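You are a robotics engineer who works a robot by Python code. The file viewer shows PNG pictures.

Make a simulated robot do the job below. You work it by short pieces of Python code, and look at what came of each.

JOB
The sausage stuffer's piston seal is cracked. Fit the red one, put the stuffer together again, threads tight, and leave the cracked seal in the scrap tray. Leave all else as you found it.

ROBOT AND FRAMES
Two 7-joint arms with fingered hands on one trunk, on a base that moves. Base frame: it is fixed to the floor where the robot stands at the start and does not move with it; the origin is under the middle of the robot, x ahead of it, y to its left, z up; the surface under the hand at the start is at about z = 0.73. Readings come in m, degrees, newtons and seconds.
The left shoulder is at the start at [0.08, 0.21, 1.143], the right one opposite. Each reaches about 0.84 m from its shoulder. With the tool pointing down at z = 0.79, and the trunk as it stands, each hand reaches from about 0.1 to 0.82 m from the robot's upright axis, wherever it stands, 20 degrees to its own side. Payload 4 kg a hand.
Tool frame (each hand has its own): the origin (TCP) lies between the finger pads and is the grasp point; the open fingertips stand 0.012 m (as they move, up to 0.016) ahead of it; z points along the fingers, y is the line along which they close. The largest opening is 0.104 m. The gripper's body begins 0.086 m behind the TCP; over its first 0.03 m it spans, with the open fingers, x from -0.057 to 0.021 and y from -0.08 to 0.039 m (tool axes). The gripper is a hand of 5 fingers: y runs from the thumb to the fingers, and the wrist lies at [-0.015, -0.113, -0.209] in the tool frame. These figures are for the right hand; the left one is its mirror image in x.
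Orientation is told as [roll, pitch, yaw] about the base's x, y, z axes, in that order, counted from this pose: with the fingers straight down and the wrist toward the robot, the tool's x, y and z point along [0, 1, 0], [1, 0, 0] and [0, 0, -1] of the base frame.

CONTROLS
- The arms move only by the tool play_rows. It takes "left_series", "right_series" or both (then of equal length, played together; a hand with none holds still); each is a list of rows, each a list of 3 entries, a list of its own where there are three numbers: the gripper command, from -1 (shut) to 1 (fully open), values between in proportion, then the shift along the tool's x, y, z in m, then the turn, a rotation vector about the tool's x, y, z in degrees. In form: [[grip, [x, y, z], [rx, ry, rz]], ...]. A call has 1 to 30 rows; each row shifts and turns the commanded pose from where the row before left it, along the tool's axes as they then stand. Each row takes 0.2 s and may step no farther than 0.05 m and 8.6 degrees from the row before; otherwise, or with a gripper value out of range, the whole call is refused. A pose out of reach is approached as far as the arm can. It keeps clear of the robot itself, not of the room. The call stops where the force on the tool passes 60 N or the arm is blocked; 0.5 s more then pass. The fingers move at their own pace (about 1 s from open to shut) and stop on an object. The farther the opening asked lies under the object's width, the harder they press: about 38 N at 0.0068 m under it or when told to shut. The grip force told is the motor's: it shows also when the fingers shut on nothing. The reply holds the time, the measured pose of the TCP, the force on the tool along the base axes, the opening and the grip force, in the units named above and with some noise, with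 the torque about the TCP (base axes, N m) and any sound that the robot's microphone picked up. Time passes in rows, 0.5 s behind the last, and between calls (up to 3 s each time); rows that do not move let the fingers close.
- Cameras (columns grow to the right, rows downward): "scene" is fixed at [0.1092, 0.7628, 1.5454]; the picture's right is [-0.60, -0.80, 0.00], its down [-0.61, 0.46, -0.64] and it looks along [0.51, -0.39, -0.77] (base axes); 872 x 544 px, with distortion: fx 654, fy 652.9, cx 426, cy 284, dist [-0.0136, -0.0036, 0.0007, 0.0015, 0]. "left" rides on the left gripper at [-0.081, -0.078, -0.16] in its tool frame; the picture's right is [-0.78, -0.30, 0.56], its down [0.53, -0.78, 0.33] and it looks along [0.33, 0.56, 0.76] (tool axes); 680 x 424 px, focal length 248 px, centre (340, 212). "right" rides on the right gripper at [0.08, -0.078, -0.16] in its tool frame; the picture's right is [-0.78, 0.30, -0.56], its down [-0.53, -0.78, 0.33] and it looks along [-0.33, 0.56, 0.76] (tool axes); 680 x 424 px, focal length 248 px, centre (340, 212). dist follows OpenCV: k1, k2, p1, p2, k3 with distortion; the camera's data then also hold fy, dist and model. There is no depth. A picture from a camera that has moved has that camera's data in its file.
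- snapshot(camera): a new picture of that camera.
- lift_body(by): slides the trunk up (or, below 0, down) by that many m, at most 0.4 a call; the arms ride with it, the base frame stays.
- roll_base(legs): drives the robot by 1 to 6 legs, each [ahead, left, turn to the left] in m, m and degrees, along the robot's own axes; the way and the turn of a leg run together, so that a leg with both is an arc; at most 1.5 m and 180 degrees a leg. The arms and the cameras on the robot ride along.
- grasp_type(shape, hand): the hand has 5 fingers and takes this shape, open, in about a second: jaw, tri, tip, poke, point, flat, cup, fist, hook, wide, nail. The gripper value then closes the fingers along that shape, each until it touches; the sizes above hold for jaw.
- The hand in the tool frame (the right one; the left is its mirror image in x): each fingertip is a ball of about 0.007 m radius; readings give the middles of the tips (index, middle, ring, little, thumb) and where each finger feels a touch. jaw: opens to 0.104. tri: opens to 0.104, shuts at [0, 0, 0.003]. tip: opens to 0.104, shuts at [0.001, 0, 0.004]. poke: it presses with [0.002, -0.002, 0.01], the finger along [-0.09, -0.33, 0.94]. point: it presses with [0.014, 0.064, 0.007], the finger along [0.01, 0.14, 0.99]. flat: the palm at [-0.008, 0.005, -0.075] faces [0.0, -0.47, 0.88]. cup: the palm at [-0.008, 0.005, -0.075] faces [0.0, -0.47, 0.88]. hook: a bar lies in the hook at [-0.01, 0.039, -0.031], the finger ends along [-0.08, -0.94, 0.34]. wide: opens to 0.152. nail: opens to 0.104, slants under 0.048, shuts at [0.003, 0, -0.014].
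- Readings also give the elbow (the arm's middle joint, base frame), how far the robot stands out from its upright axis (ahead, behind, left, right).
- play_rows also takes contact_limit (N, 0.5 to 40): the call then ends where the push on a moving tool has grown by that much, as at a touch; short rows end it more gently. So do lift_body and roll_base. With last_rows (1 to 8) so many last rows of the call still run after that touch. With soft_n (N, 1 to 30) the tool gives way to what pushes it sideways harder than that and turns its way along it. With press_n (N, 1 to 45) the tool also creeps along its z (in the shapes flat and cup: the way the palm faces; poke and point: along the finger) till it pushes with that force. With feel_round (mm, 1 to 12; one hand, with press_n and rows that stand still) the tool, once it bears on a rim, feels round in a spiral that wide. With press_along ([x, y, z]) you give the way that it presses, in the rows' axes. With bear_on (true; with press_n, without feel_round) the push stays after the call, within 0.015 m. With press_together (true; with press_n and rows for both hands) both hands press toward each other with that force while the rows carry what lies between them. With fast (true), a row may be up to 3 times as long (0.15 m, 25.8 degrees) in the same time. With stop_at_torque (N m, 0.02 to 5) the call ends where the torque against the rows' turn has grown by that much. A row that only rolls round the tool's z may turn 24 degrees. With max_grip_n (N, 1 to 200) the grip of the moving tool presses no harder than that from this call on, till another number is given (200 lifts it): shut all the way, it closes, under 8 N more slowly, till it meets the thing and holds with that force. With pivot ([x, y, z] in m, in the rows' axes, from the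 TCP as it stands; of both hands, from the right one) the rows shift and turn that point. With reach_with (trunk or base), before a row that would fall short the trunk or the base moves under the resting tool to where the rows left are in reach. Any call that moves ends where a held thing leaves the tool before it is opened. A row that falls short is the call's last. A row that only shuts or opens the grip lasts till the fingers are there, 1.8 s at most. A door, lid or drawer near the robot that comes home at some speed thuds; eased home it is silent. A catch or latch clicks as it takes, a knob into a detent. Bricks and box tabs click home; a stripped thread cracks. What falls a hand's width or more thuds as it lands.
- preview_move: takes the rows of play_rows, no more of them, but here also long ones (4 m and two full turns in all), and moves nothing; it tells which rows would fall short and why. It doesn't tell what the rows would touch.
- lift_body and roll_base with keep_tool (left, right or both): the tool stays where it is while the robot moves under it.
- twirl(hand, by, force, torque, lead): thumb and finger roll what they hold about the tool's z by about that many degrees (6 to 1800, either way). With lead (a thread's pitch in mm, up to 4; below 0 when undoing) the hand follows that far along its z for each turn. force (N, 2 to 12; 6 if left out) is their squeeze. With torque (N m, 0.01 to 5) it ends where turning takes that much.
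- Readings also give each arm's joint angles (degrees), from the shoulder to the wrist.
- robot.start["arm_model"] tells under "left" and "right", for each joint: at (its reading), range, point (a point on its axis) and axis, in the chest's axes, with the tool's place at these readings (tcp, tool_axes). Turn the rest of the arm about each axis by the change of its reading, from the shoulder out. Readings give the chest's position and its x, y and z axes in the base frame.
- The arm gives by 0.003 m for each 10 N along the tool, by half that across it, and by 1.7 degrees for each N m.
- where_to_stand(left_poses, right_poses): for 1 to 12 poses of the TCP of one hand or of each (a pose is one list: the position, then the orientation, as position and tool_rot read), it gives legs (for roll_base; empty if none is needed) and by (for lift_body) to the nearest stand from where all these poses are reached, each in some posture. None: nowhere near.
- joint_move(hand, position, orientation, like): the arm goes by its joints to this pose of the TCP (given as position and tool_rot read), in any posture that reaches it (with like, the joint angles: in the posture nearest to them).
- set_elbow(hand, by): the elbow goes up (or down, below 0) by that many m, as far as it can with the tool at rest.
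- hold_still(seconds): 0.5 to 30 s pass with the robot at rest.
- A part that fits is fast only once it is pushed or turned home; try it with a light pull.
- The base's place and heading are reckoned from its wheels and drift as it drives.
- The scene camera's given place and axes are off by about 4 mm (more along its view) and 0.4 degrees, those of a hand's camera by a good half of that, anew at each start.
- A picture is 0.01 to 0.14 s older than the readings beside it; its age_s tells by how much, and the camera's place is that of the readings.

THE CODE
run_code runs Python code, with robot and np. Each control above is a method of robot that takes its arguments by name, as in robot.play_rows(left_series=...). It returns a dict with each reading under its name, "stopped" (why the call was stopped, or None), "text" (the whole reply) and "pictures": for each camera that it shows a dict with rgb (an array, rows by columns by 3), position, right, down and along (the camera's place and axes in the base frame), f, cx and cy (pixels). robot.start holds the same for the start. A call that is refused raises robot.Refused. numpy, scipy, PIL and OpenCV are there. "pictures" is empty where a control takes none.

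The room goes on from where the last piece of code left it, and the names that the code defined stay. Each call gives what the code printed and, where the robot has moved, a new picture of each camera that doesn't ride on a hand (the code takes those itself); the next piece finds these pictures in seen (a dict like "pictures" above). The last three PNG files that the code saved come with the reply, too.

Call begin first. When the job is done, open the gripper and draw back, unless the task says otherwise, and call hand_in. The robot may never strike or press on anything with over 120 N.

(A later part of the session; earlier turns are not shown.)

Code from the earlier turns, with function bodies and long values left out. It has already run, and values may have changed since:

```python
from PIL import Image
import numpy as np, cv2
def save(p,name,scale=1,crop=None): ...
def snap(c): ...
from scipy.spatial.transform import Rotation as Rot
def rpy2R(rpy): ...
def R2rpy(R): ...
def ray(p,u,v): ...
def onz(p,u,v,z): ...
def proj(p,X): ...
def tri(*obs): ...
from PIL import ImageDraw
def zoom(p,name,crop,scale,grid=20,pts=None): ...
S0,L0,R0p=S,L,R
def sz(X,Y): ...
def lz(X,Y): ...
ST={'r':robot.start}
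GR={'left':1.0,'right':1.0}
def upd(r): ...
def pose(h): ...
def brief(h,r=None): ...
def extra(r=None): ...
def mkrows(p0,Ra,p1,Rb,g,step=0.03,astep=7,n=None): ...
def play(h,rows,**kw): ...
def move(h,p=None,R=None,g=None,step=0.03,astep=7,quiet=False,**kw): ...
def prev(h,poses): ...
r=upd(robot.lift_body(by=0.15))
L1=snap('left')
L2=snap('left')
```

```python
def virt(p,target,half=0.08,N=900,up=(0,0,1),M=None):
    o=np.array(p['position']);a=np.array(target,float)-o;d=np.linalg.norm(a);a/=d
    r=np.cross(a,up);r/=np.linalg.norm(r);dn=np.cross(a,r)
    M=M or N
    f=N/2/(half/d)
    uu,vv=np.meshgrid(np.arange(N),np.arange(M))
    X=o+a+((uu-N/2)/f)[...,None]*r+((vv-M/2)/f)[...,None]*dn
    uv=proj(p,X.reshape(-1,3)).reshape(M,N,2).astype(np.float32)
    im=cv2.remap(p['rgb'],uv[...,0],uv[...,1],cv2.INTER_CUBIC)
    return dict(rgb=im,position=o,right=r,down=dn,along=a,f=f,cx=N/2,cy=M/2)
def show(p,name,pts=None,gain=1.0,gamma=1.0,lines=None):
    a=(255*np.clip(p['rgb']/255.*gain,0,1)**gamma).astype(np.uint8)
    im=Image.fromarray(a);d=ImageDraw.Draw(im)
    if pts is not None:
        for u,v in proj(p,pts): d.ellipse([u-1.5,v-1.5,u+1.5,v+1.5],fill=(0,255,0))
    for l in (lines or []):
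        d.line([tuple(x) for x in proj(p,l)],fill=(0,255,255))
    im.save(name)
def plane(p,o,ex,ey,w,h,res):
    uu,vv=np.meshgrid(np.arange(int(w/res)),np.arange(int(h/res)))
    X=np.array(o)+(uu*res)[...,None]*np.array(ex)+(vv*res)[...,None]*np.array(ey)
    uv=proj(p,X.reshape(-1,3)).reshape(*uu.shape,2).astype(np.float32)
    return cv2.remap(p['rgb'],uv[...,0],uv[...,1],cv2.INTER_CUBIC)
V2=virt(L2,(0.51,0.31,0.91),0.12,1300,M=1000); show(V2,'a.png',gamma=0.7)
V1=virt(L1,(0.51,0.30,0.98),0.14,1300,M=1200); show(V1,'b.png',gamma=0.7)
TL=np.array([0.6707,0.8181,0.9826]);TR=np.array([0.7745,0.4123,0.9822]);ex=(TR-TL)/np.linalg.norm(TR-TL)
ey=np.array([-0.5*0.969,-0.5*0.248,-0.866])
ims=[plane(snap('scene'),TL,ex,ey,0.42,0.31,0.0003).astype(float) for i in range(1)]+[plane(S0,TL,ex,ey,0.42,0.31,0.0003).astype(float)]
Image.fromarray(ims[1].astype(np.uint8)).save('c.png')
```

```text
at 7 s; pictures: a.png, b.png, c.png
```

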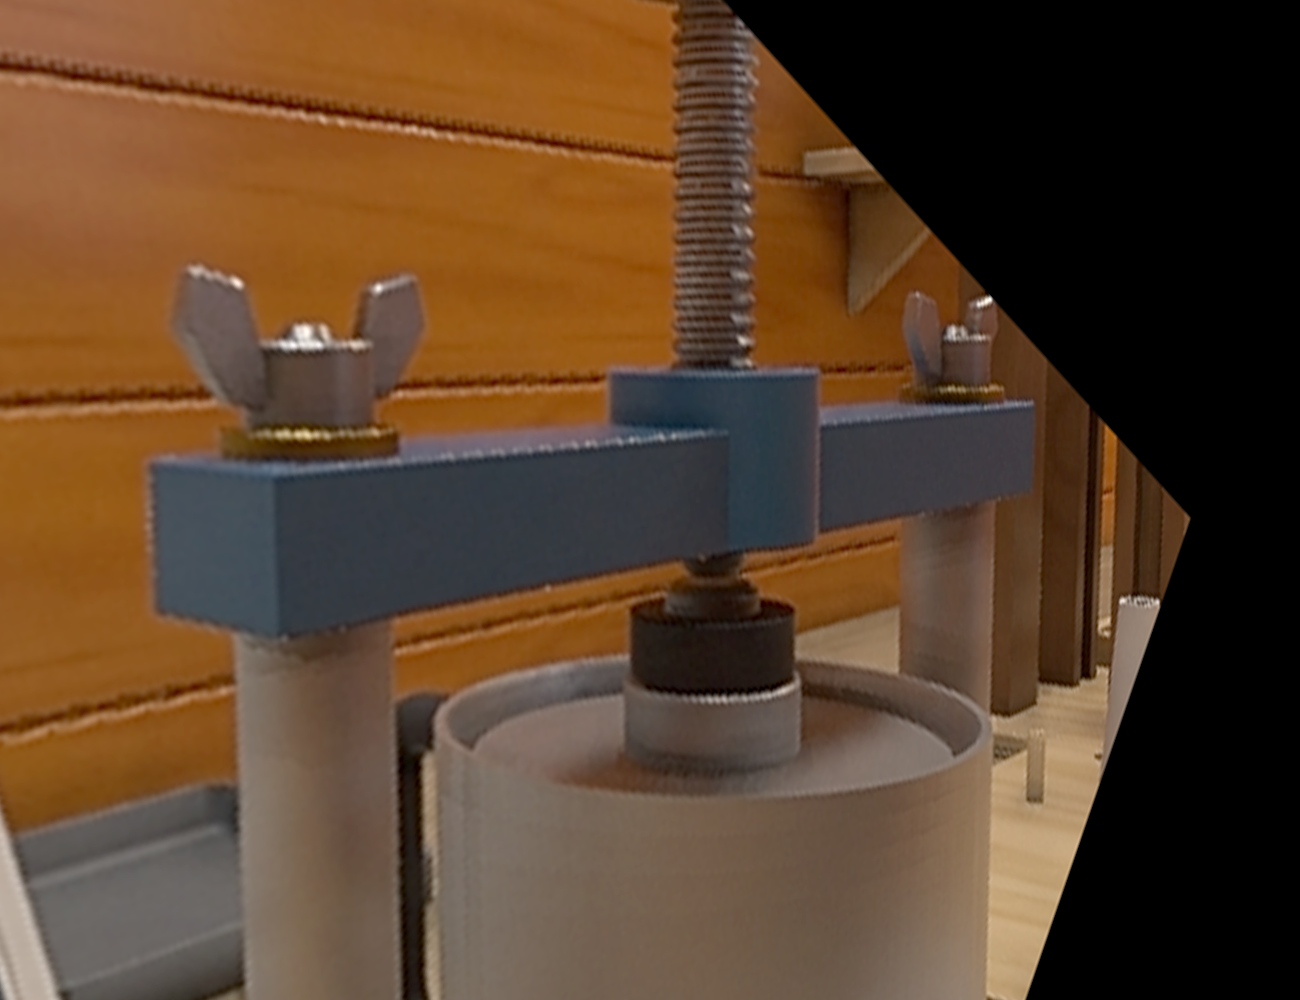

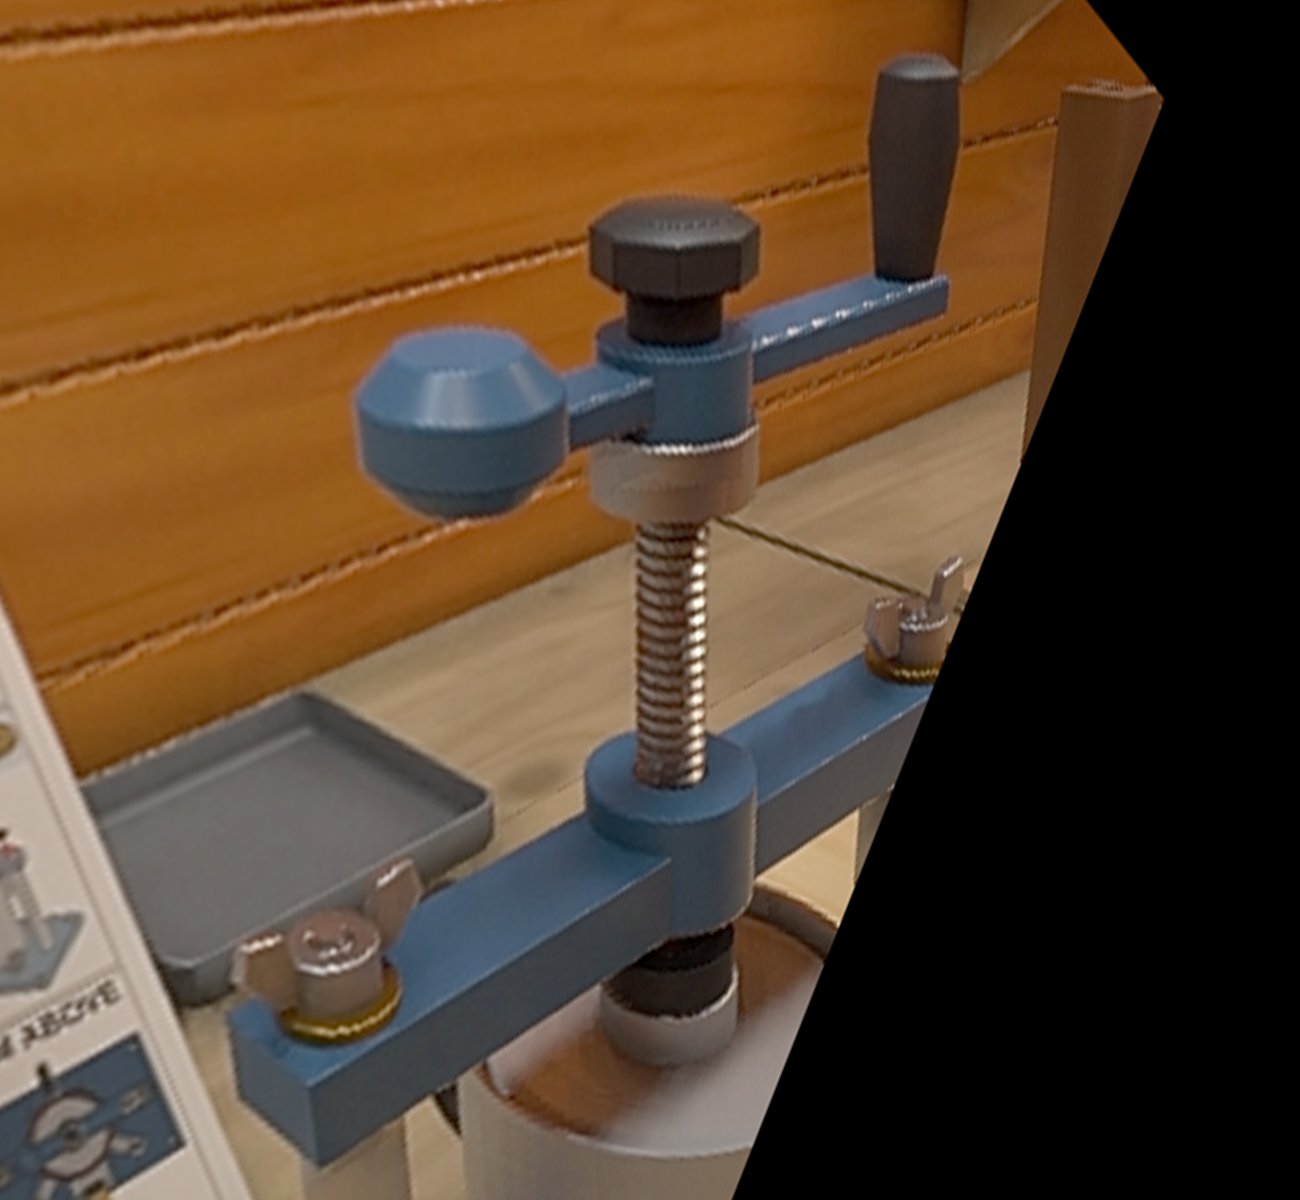

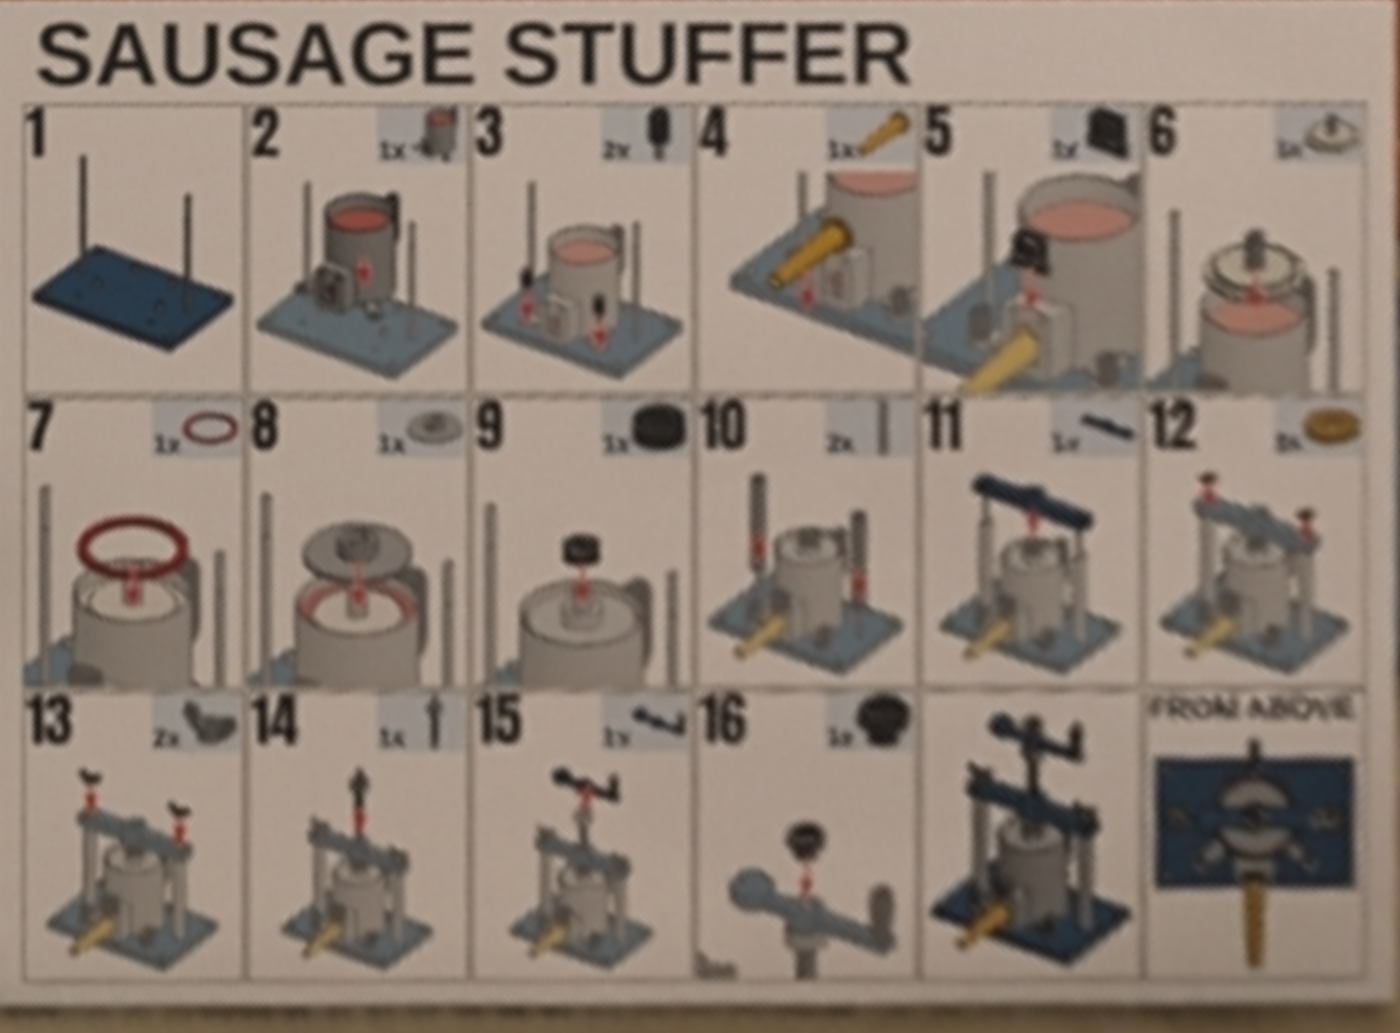

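```python
VIEWS=[]
def view(h):
    r=robot.snapshot(camera=h); p=r['pictures'][h]; p=dict(p); p['hand']=h
    VIEWS.append(p); return p
for p in (L0,L1,L2): p['hand']='left'; VIEWS.append(p)
R0p['hand']='right'; VIEWS.append(R0p)
move('left',(0.42,0.50,0.98),(0,0,0)); A=view('left')
print(ST['r']['left_joint angles'],ST['r']['left_elbow'])
move('left',(0.47,0.52,0.98),(0,0,-50)); B=view('left')
print(ST['r']['left_joint angles'],ST['r']['left_elbow'])
Rr=view('right')
save(A,'a.png',2);save(B,'b.png',2);save(Rr,'c.png',2)
prev('left',[((0.53,0.52,1.02),(0,0,-100))])
```

```text
left t 9.3 p [0.4199, 0.4985, 0.981] rot [0.1, 0.1, 0.0] F [0.3, 1.1, 0.1] M [-0.01, -0.05, 0.01] gap 0.1036 gf 0.1 stop None
  > left joints allow a turn about the tool's z of: [70.0, -90.0]
[-79.7, -57.1, 101.4, 91.9, 66.4, -64.7, -16.2] [0.0142, 0.4525, 1.1287]
left t 11.5 p [0.47, 0.5212, 0.979] rot [0.1, 0.2, -50.1] F [0.5, -0.2, 0.2] M [-0.03, 0.01, -0.05] gap 0.1036 gf 0.1 stop None
  > left joints allow a turn about the tool's z of: [0.0, -120.0]
[-106.4, -66.3, 116.3, 49.3, 91.7, -86.4, -81.2] [0.1384, 0.4737, 1.1683]
left hand would fall short: row 1 (row 1: joint 1, 2 at its end (1 is at the shoulder); short by 0.074 m and 50.0 degrees; no clear posture reaches the last pose from here; it does with the base 0.071 m ahead and 0.071 to the left; it does with the tool turned by [30.0, -5.0, 0.0] degrees about the base axes; with reach_with the robot looks for a place from which the rows are in reach)
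left fingertips at the last pose, as now bent (base frame): [[0.514, 0.463, 1.018], [0.531, 0.46, 1.017], [0.547, 0.456, 1.021], [0.563, 0.456, 1.04], [0.54, 0.578, 1.019]]
at 12 s; pictures: scene, a.png, b.png, c.png
```

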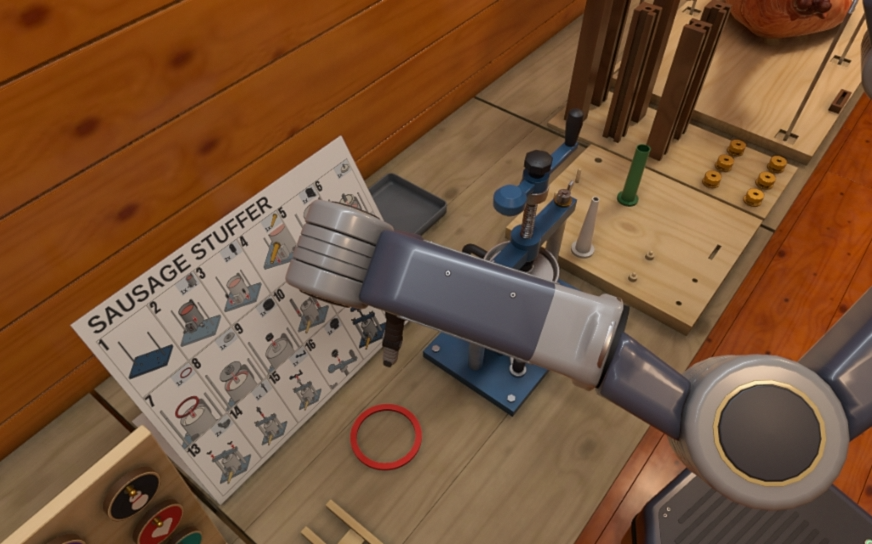

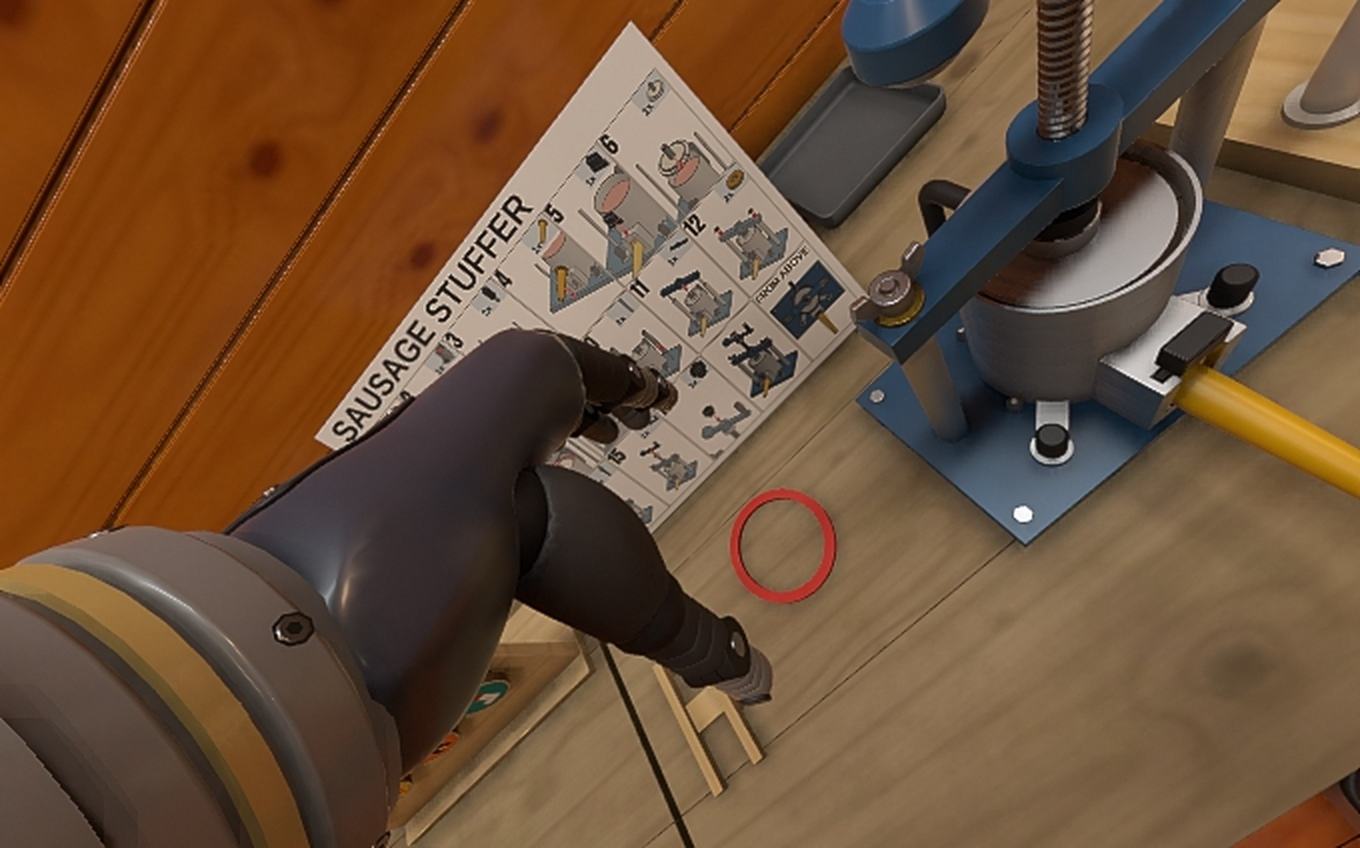

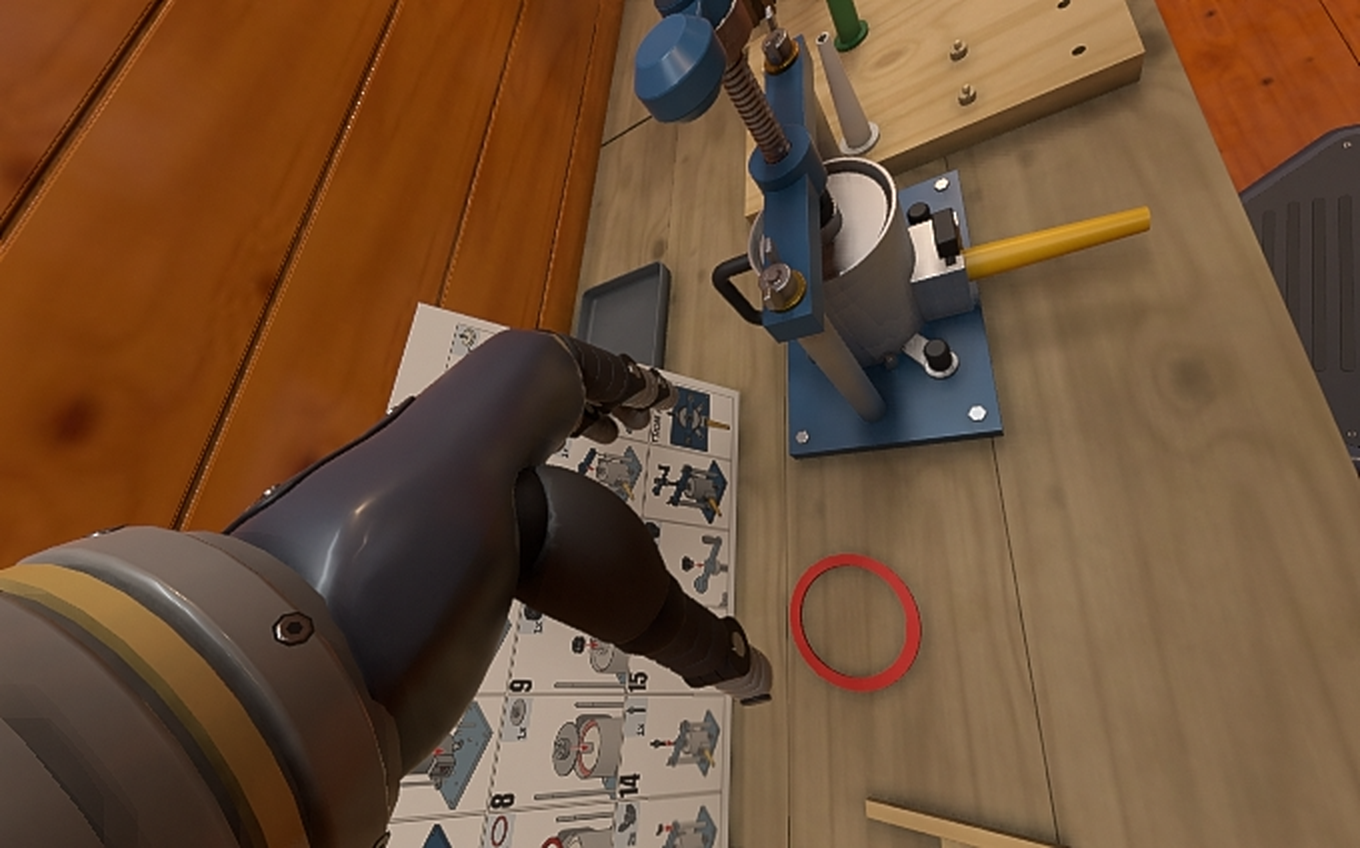

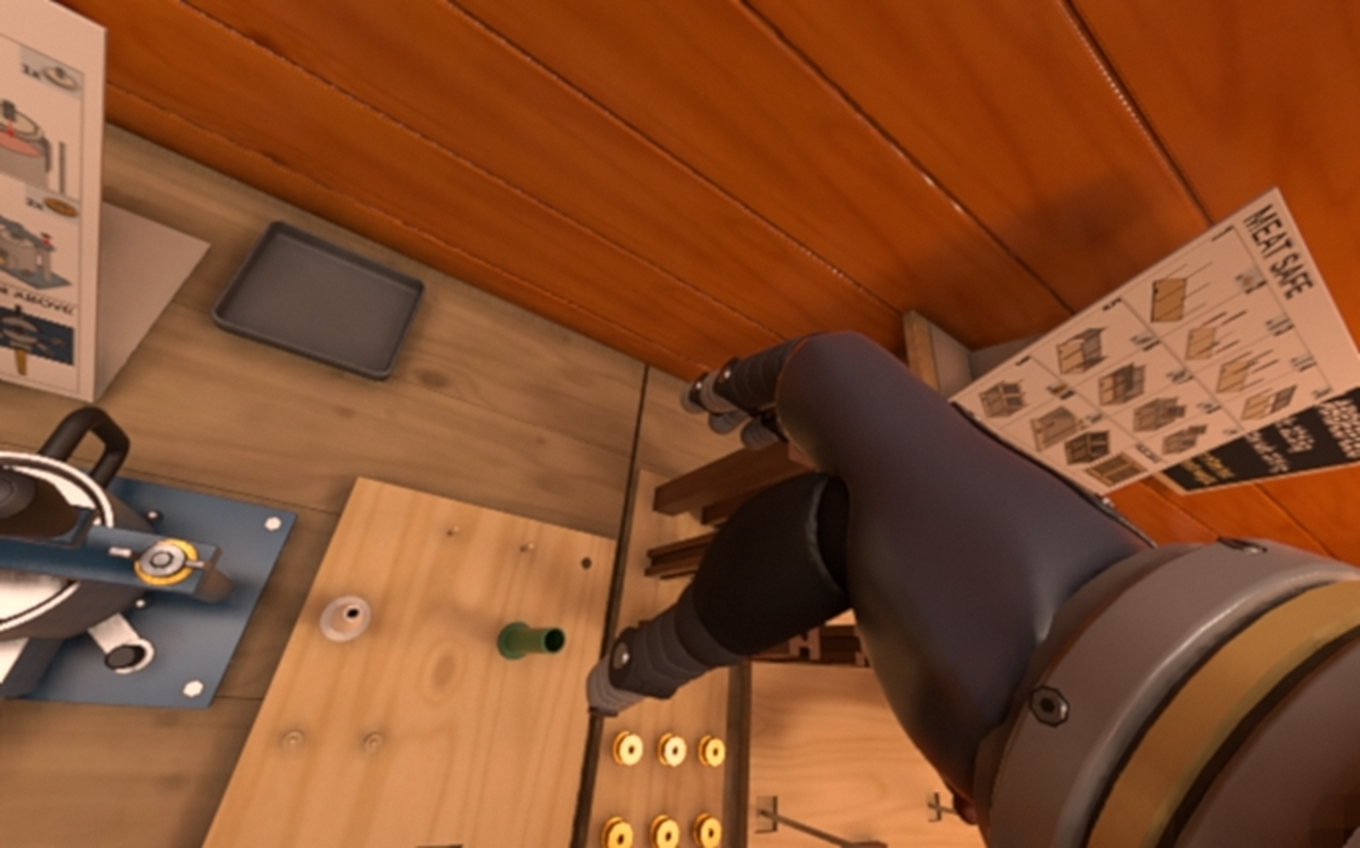

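```python
from scipy.optimize import least_squares
AM=robot.start['arm_model']
def fk(h,q,chest=None,pts=False):
    m=AM[h]; r=ST['r']
    cp=np.array(r['chest position']) if chest is None else np.array(chest); CA=np.array(r['chest axes']).T
    Rm=np.eye(3);t=np.zeros(3);P=[]
    for i in range(7):
        pt=np.array(m['point'][i]);ax=np.array(m['axis'][i]);ax=ax/np.linalg.norm(ax)
        P.append(cp+CA@(Rm@pt+t))
        Ri=Rot.from_rotvec(ax*np.radians(q[i]-m['at'][i])).as_matrix()
        t=t+Rm@(pt-Ri@pt);Rm=Rm@Ri
    p=cp+CA@(Rm@np.array(m['tcp'])+t);R=CA@Rm@np.array(m['tool_axes']).T
    return (p,R,np.array(P)) if pts else (p,R)
for h in ('left','right'):
    p,R,P=fk(h,ST['r'][h+'_joint angles'],pts=True);print(p,R2rpy(R),ST['r'][h+'_position'],P[3],ST['r'][h+'_elbow'])
def ik(h,p,R,q0,chest=None,w=0.0003):
    if np.shape(R)==(3,): R=rpy2R(R)
    rg=np.array(AM[h]['range']);mid=rg.mean(1);hw=(rg[:,1]-rg[:,0])/2
    def f(q):
        a,b=fk(h,q,chest)
        return np.r_[(a-p),0.2*Rot.from_matrix(b@R.T).as_rotvec(),w*10*((q-mid)/hw)**3]
    s=least_squares(f,np.clip(q0,rg[:,0]+1,rg[:,1]-1),bounds=(rg[:,0],rg[:,1]),x_scale=30)
    return s.x,np.linalg.norm(s.fun[:6])
for yaw in (-120,-90,-60,-30,0,30,60,90,120,150):
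    q,e=ik('left',np.array([0.49,0.39,0.94]),(0,0,yaw),[10,50,0,80,0,-90,yaw*0.8]);print(yaw,q.round(0),round(e,4),fk('left',q,pts=True)[2][3])
for yaw in (-60,-30,0,30,60,90,120,150):
    q,e=ik('right',np.array([0.514,0.296,1.05]),(0,0,yaw),[-40,60,0,60,0,-90,0]);print(yaw,q.round(0),round(e,4),fk('right',q,pts=True)[2][3])
```

```text
[0.4681 0.5195 0.9817] [  0.182    0.0507 -50.0705] [0.47, 0.5212, 0.979] [0.1408 0.4768 1.1662] [0.1384, 0.4737, 1.1683]
[0.5951 0.0344 1.1705] [0.011  0.0849 0.0039] [0.5969, 0.0344, 1.1684] [ 0.3109 -0.0768  1.152 ] [0.31, -0.0808, 1.1506]
-120 [  45.   74.  -87.   31.  106. -103. -133.] 0.0001 [0.2696 0.4305 1.2103]
-90 [  59.   69.  -81.   47.  104.  -91. -104.] 0.0 [0.2095 0.4597 1.1831]
-60 [ 71.  59. -73.  65.  91. -78. -74.] 0.0 [0.1482 0.4584 1.1366]
-30 [ 69.  37. -49.  81.  56. -81. -47.] 0.0 [0.1281 0.3775 1.0486]
0 [ 52.  22. -24.  94.  25. -80. -24.] 0.0 [0.1349 0.2922 1.0103]
30 [-30.  39.  77.  98. -23. -71. -26.] 0.0 [0.2317 0.1038 1.058 ]
60 [-37.  45.  79.  94. -53. -64.  12.] 0.0 [0.2381 0.07   1.081 ]
90 [-34.  55.  80.  83. -82. -68.  51.] 0.0 [0.2709 0.0578 1.1195]
120 [ -25.   64.   82.   66. -100.  -81.   84.] 0.0 [0.3149 0.0784 1.1602]
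150 [ -13.   71.   87.   48. -108.  -95.  115.] 0.0 [0.354  0.1291 1.1984]
-60 [-59.  86.  27.   2. -60. -91. 116.] 0.0635 [0.2268 0.0523 1.2575]
-30 [-59.  86.  11.   2. -48. -82.  91.] 0.0258 [0.2306 0.0492 1.2519]
0 [-60.  78.  21.  19. -51. -74.  57.] 0.0001 [0.2184 0.0462 1.2121]
30 [-37.  74. -53.  38.  29. -69.  39.] 0.0 [ 0.3205 -0.0507  1.2031]
60 [-32.  74. -48.  36.  47. -62.  -1.] 0.0 [ 0.3302 -0.0691  1.1994]
90 [-39.  82. -25.  10.  54. -66. -53.] 0.0004 [ 0.3158 -0.0291  1.2365]
120 [-39.  86. -22.   2.  59. -75. -85.] 0.0338 [ 0.3167 -0.0256  1.2536]
150 [ -40.   86.  -33.    2.   68.  -84. -109.] 0.0709 [ 0.3175 -0.0252  1.26  ]
at 12 s; pictures: none, as the robot has not moved
```

```python
move('left',(0.42,0.46,1.17),(0,0,0))
move('right',(0.46,-0.12,1.20),(0,0,0))
q,e=ik('left',np.array([0.42,0.46,1.17]),(0,0,0),[40,50,-20,90,0,-90,0]);print(q,e)
print(ST['r']['left_joint angles'])
try:
    r=upd(robot.joint_move(hand='left',position=[0.42,0.46,1.17],orientation=[0,0,0],like=q.tolist()));brief('left');extra();print(r['left_joint angles'],r['left_elbow'])
except robot.Refused as ex: print('refused',ex)
```

```text
left t 13.5 p [0.4199, 0.4613, 1.1722] rot [0.0, -0.5, 0.5] F [-0.9, 0.4, -0.2] M [0.03, 0.02, 0.07] gap 0.1036 gf 0.0 stop None
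  > left joints allow a turn about the tool's z of: [30.0, -40.0]
right t 16.0 p [0.4595, -0.1194, 1.2011] rot [0.0, -0.1, 0.1] F [-0.8, 0.1, 1.5] M [-0.04, 0.0, 0.0] gap 0.1035 gf 0.1 stop None
  > right joints allow a turn about the tool's z of: [120.0, -50.0]
[ 88.2281  73.1024 -53.2733  98.9426  75.4337 -90.6295   0.0787] 2.0723491625784727e-05
[-96.8, -67.0, 135.7, 99.6, 68.6, -98.3, -2.2]
refused it found no way there; nothing moved
at 16 s; pictures: scene
```

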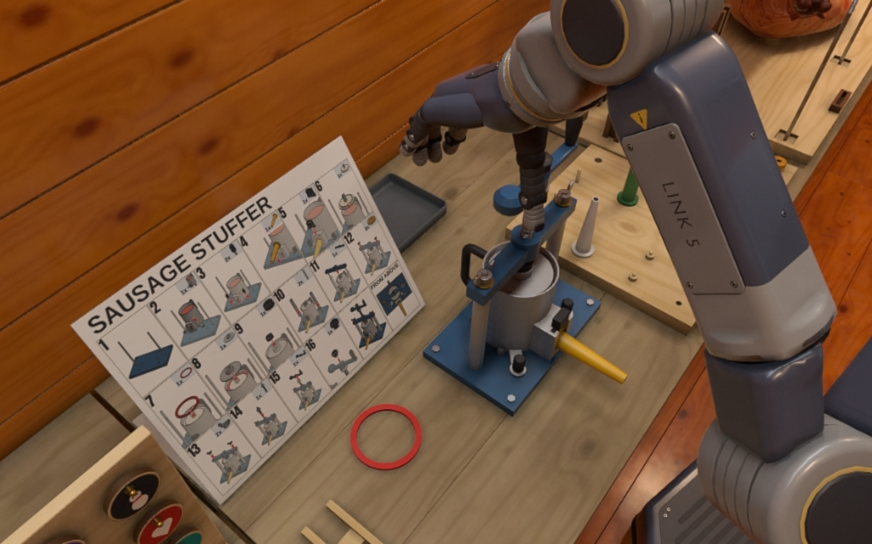

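```python
for q in ([0,0,0,100,0,-40,0],[20,5,0,115,0,-60,0],[30,10,0,120,0,-70,0],[30,20,0,120,0,-80,0]):
    p,R,P=fk('left',q,pts=True);print(q,p,R2rpy(R),P[3],P[5])
```

```text
[0, 0, 0, 100, 0, -40, 0] [0.5375 0.1957 0.9145] [ -0.0172 -23.0146   0.0086] [0.0593 0.2107 0.9909] [0.3513 0.2107 1.0627]
[20, 5, 0, 115, 0, -60, 0] [0.5    0.3479 1.0094] [ -0.0186 -23.01    20.0086] [0.0852 0.2128 0.9903] [0.3199 0.2983 1.1576]
[30, 10, 0, 120, 0, -70, 0] [0.4641 0.4155 1.0519] [ -0.0186 -23.0073  30.0085] [0.1074 0.2269 0.992 ] [0.2953 0.3354 1.2001]
[30, 20, 0, 120, 0, -80, 0] [0.4744 0.4215 1.0965] [ -0.0178 -23.0073  30.0082] [0.1519 0.2526 1.0021] [0.3056 0.3414 1.2447]
at 16 s; pictures: none, as the robot has not moved
```

```python
r=upd(robot.lift_body(by=0.15))
qq=[35,10,0,120,0,-70,0]
p,R=fk('left',qq);print(p,R2rpy(R))
move('left',p,R);print(ST['r']['left_joint angles'],ST['r']['left_elbow'])
try:
    r=upd(robot.joint_move(hand='left',position=p.tolist(),orientation=R2rpy(R).tolist(),like=qq));brief('left');extra();print(r['left_joint angles'],r['left_elbow'])
except robot.Refused as ex: print('refused',ex)
```

```text
[0.4454 0.4473 1.2044] [ -0.0103 -23.0045  35.0053]
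left t 20.2 p [0.4449, 0.4469, 1.2053] rot [0.0, -22.7, 35.2] F [0.0, 0.1, -0.4] M [0.0, 0.01, 0.02] gap 0.1036 gf 0.0 stop None
  > left joints allow a turn about the tool's z of: [140.0, -50.0]
[-83.1, -25.7, 107.1, 120.9, 4.8, -70.1, 24.2] [0.0459, 0.3306, 1.1704]
left t 24.6 p [0.4454, 0.4462, 1.2047] rot [-0.1, -23.0, 35.3] F [-0.1, 0.5, 0.3] M [0.03, 0.01, -0.01] gap 0.1036 gf 0.0 stop None
[32.6, 9.6, 2.6, 120.7, -0.1, -70.0, -0.2] [0.1055, 0.2264, 1.1425]
at 25 s; pictures: scene
```

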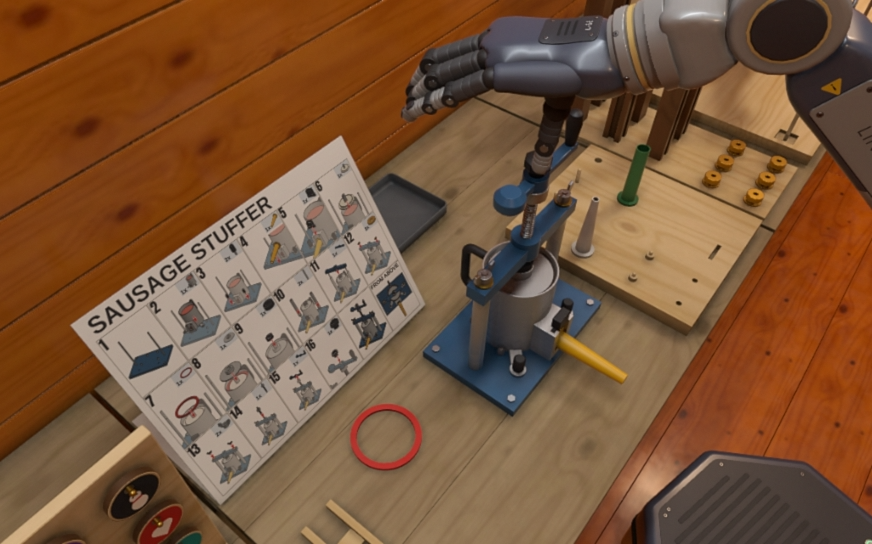

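```python
move('left',(0.50,0.30,1.25),(0,0,0));print(ST['r']['left_joint angles'],ST['r']['left_elbow'])
r=upd(robot.roll_base(legs=[[0,0,14.4],[0,0.12,0]]));print(r['text'])
```

```text
left t 26.3 p [0.4993, 0.3006, 1.2513] rot [0.1, 0.4, -0.6] F [-0.1, -0.4, 0.0] M [-0.03, 0.0, 0.0] gap 0.1036 gf 0.1 stop None
  > left joints allow a turn about the tool's z of: [180.0, -100.0]
[24.8, 39.6, -7.0, 107.7, 16.3, -110.6, -7.6] [0.2409, 0.2849, 1.1993]
time_s: 29.1
left_position: [0.379, 0.5345, 1.2489]
left_tool_rot: [0.0, 0.2, 14.0]
left_wrist_force: [-0.1, 0.0, 0.7]
left_moment: [-0.01, 0.03, -0.01]
left_finger_gap: 0.1036
left_gripper_force: 0.0
left_shape: jaw
left_fingertips: [[-0.0057, 0.0574, 0.0033], [0.0106, 0.0582, 0.004], [0.0279, 0.0605, 0.0002], [0.0428, 0.0576, -0.019], [-0.0003, -0.0586, 0.0015]]
left_joint angles: [24.8, 39.5, -7.0, 107.7, 16.3, -110.5, -7.6]
left_elbow: [0.1294, 0.4563, 1.2001]
right_position: [0.4437, 0.1165, 1.3507]
right_tool_rot: [-0.1, -0.2, 14.2]
right_wrist_force: [0.5, 0.2, 0.4]
right_moment: [0.0, 0.02, 0.01]
right_finger_gap: 0.1035
right_gripper_force: 0.0
right_shape: jaw
right_fingertips: [[0.0062, 0.058, 0.0026], [-0.0106, 0.0586, 0.0044], [-0.0281, 0.059, -0.0002], [-0.0444, 0.0576, -0.0189], [-0.0001, -0.0595, 0.0028]]
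right_joint angles: [-49.7, 67.3, 37.9, 113.4, -53.0, -115.3, -28.5]
right_elbow: [0.2058, 0.1821, 1.3144]
trunk travel left (down, up): [-0.818, 0.022]
robot x, y, heading: [-0.0317, 0.1162, 14.4]
stands out: [0.575, 0.27, 0.365, 0.297]
chest position: [-0.027, 0.1225, 1.443]
chest axes: [[0.9693, 0.2459, -0.0025], [-0.2459, 0.9693, -0.0025], [0.0018, 0.0031, 1.0]]
at 29 s; pictures: scene
```

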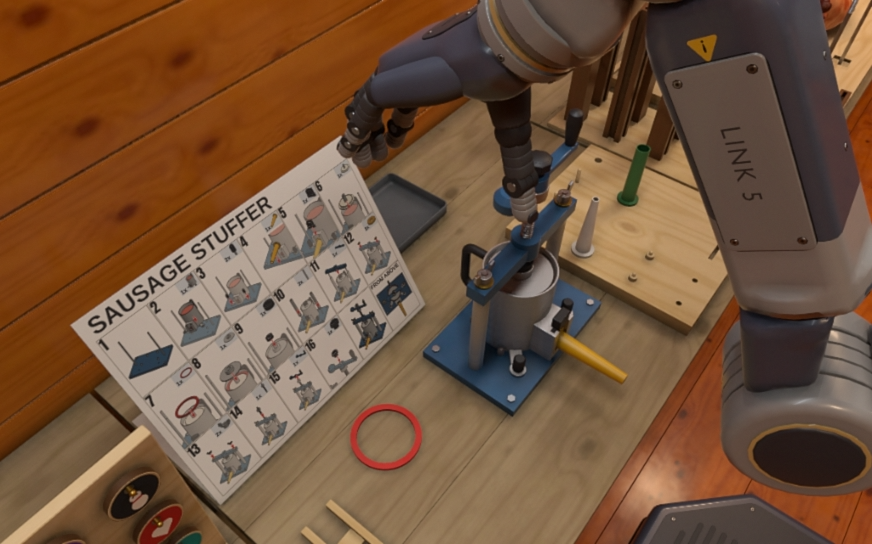

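```python
r=upd(robot.lift_body(by=-0.16))
C=np.array([0.514,0.296]);TH=14.4
def W(u,v,z):
    c,s=np.cos(np.radians(TH)),np.sin(np.radians(TH))
    return np.array([C[0]+c*u-s*v,C[1]+s*u+c*v,z])
def UV(p):
    c,s=np.cos(np.radians(TH)),np.sin(np.radians(TH));d=np.array(p)[:2]-C
    return np.array([c*d[0]+s*d[1],-s*d[0]+c*d[1],p[2]])
def Y(yaw,pitch=0,roll=0): return rpy2R((roll,pitch,TH+yaw))
def jq(h): print('  q',ST['r'][h+'_joint angles'],'elbow',UV(ST['r'][h+'_elbow']))
VIEWS=[]
move('right',W(-0.08,-0.33,1.17),Y(0));jq('right')
move('left',W(-0.06,0.20,1.00),Y(0));jq('left');view('left')
move('left',W(-0.03,0.19,1.00),Y(-50));jq('left');view('left')
move('left',W(0.03,0.18,1.02),Y(-95));jq('left');view('left')
for n,p in zip('abc',VIEWS): save(p,n+'.png',1.5)
```

```text
right t 33.4 p [0.52, -0.044, 1.1689] rot [0.2, 0.2, 14.3] F [0.5, 0.7, -0.4] M [0.01, 0.05, -0.02] gap 0.1035 gf 0.1 stop None
  > right joints allow a turn about the tool's z of: [160.0, -90.0]
  q [-31.1, 86.4, 65.3, 106.3, -57.1, -101.4, -63.4] elbow [-0.2446 -0.0788  1.254 ]
left t 35.3 p [0.4043, 0.4742, 1.0006] rot [-0.4, 0.2, 14.4] F [-0.7, 0.3, -0.6] M [-0.02, 0.02, 0.0] gap 0.1036 gf 0.1 stop None
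  > left joints allow a turn about the tool's z of: [190.0, -140.0]
  q [17.8, 24.1, -11.9, 107.3, 8.3, -93.8, -1.7] elbow [-0.3938  0.2091  1.0015]
left t 37.4 p [0.4382, 0.4729, 0.9989] rot [0.2, -0.1, -35.4] F [-0.5, -0.4, 0.4] M [0.03, -0.01, 0.01] gap 0.1036 gf 0.1 stop None
  > left joints allow a turn about the tool's z of: [130.0, -230.0]
  q [23.8, 38.3, -11.3, 84.4, 40.1, -99.4, -48.6] elbow [-0.3346  0.2428  1.0351]
left t 39.3 p [0.4972, 0.4766, 1.0207] rot [-0.3, 0.1, -80.9] F [-0.1, -0.6, -0.7] M [0.01, -0.01, -0.02] gap 0.1036 gf 0.1 stop None
  > left joints allow a turn about the tool's z of: [20.0, -230.0]
  q [17.5, 67.1, -16.4, 36.7, 53.4, -107.6, -92.4] elbow [-0.2376  0.2573  1.1485]
at 39 s; pictures: scene, a.png, b.png, c.png
```

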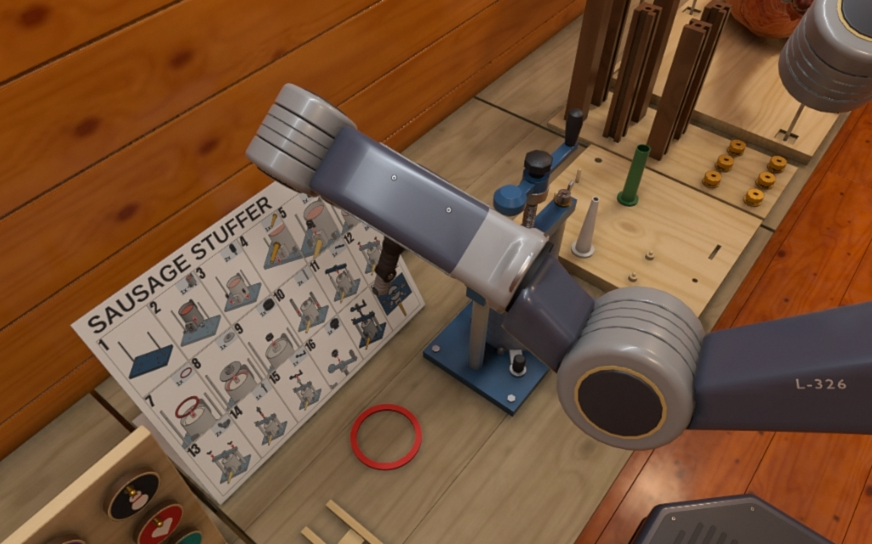

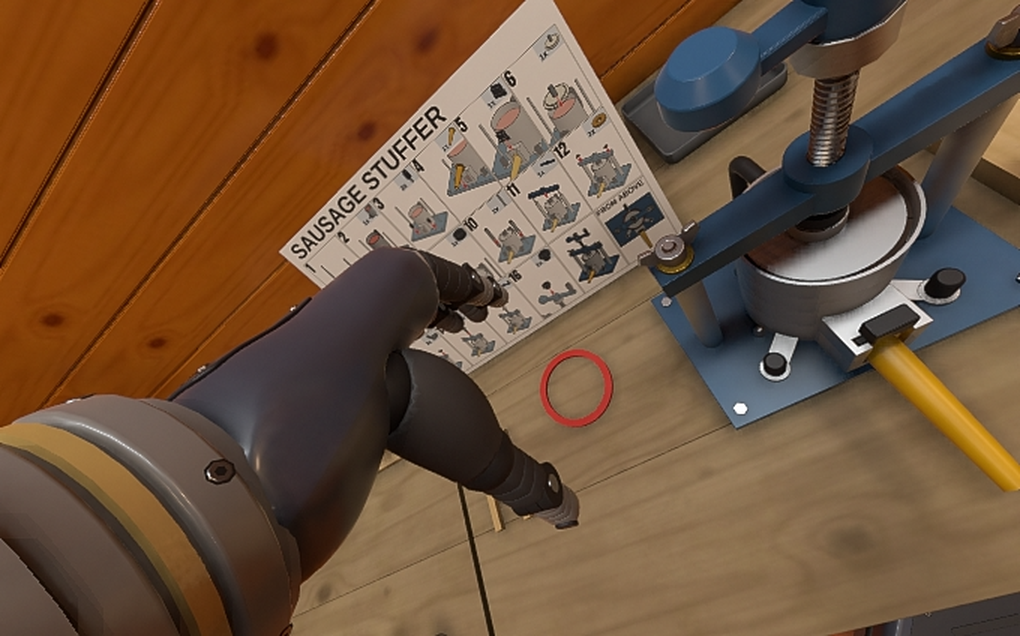

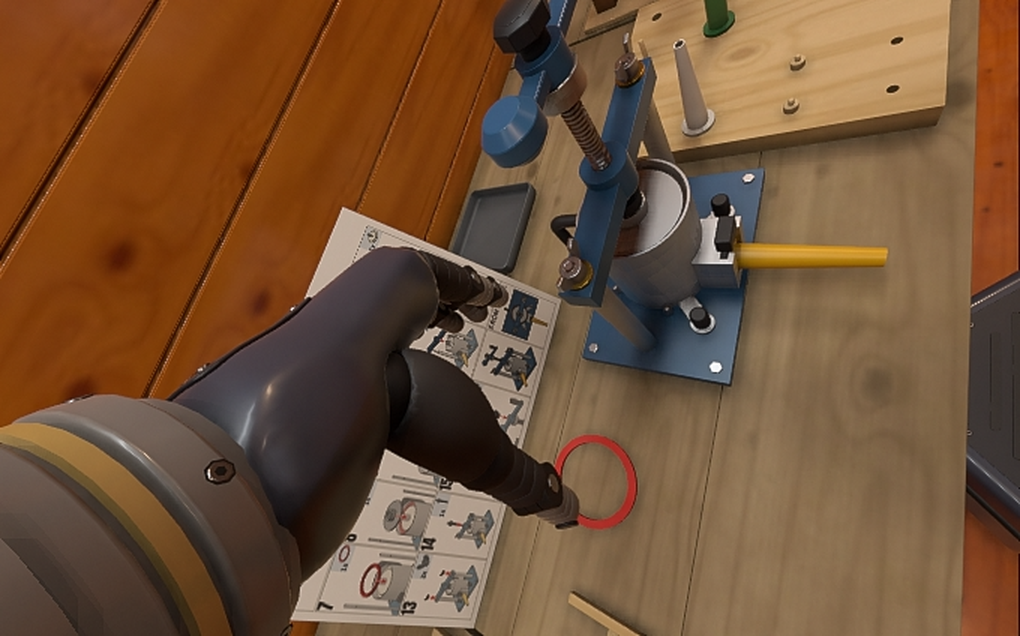

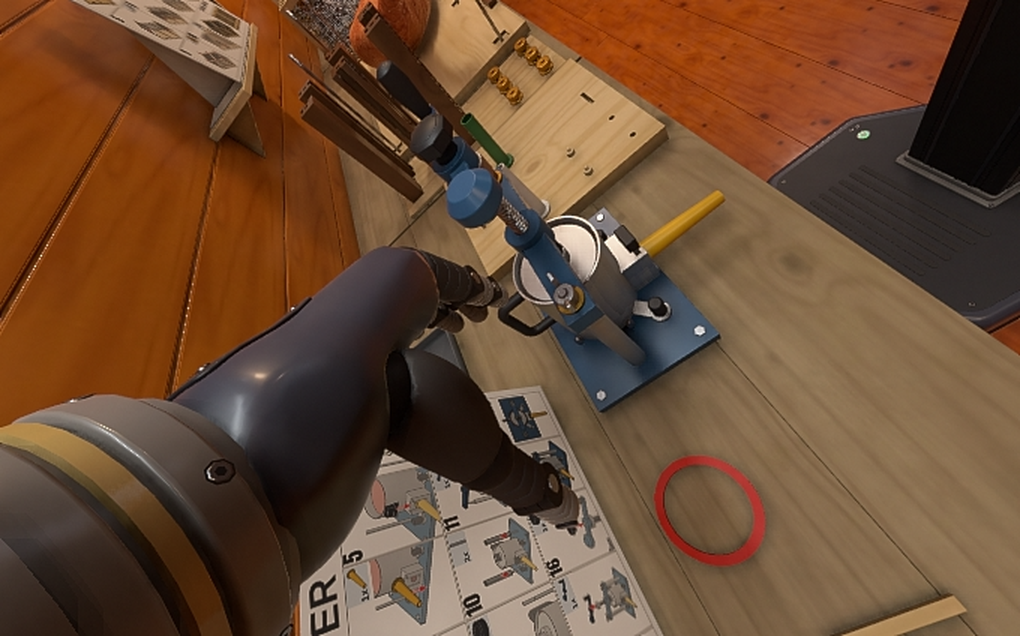

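```python
r=upd(robot.set_elbow(hand='right',by=-0.2));jq('right');extra()
move('left',W(-0.08,0.42,0.98),Y(-20));jq('left');view('left')
move('left',W(-0.12,0.15,1.00),Y(20));jq('left');view('left')
move('left',W(-0.14,0.02,1.02),Y(50));jq('left');view('left')
for n,p in zip('abc',VIEWS[3:]): save(p,n+'.png',1.5)
```

```text
q [-21.0, 70.3, 49.1, 106.6, -38.6, -115.3, -50.2] elbow [-0.2375 -0.1325  1.1667]
  > right hand out of reach, approached as far as the arm can: row 1
left t 43.8 p [0.3337, 0.6832, 0.9791] rot [0.2, -0.3, -5.4] F [-0.8, 0.0, -0.1] M [-0.03, -0.04, -0.01] gap 0.1036 gf 0.2 stop None
  > left joints allow a turn about the tool's z of: [100.0, -210.0]
  q [47.1, 38.2, -4.2, 79.1, 35.5, -96.1, -52.4] elbow [-0.3739  0.2985  1.0384]
left t 46.4 p [0.3597, 0.4089, 1.0006] rot [0.0, -0.1, 34.4] F [0.1, 0.3, -0.7] M [0.01, 0.0, 0.02] gap 0.1036 gf 0.0 stop None
  > left joints allow a turn about the tool's z of: [240.0, -30.0]
  q [9.6, 15.9, -23.0, 119.2, -14.2, -101.9, 27.6] elbow [-0.4285  0.1887  0.9878]
left t 48.3 p [0.3723, 0.2808, 1.0193] rot [0.2, 0.1, 64.1] F [-0.2, 1.1, 0.1] M [0.0, 0.04, 0.01] gap 0.1036 gf 0.0 stop None
  > left joints allow a turn about the tool's z of: [290.0, 0.0]
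  q [-57.4, 32.8, 21.5, 100.6, -56.1, -115.6, 55.8] elbow [-0.4177  0.0463  1.0192]
at 48 s; pictures: scene, a.png, b.png, c.png
```

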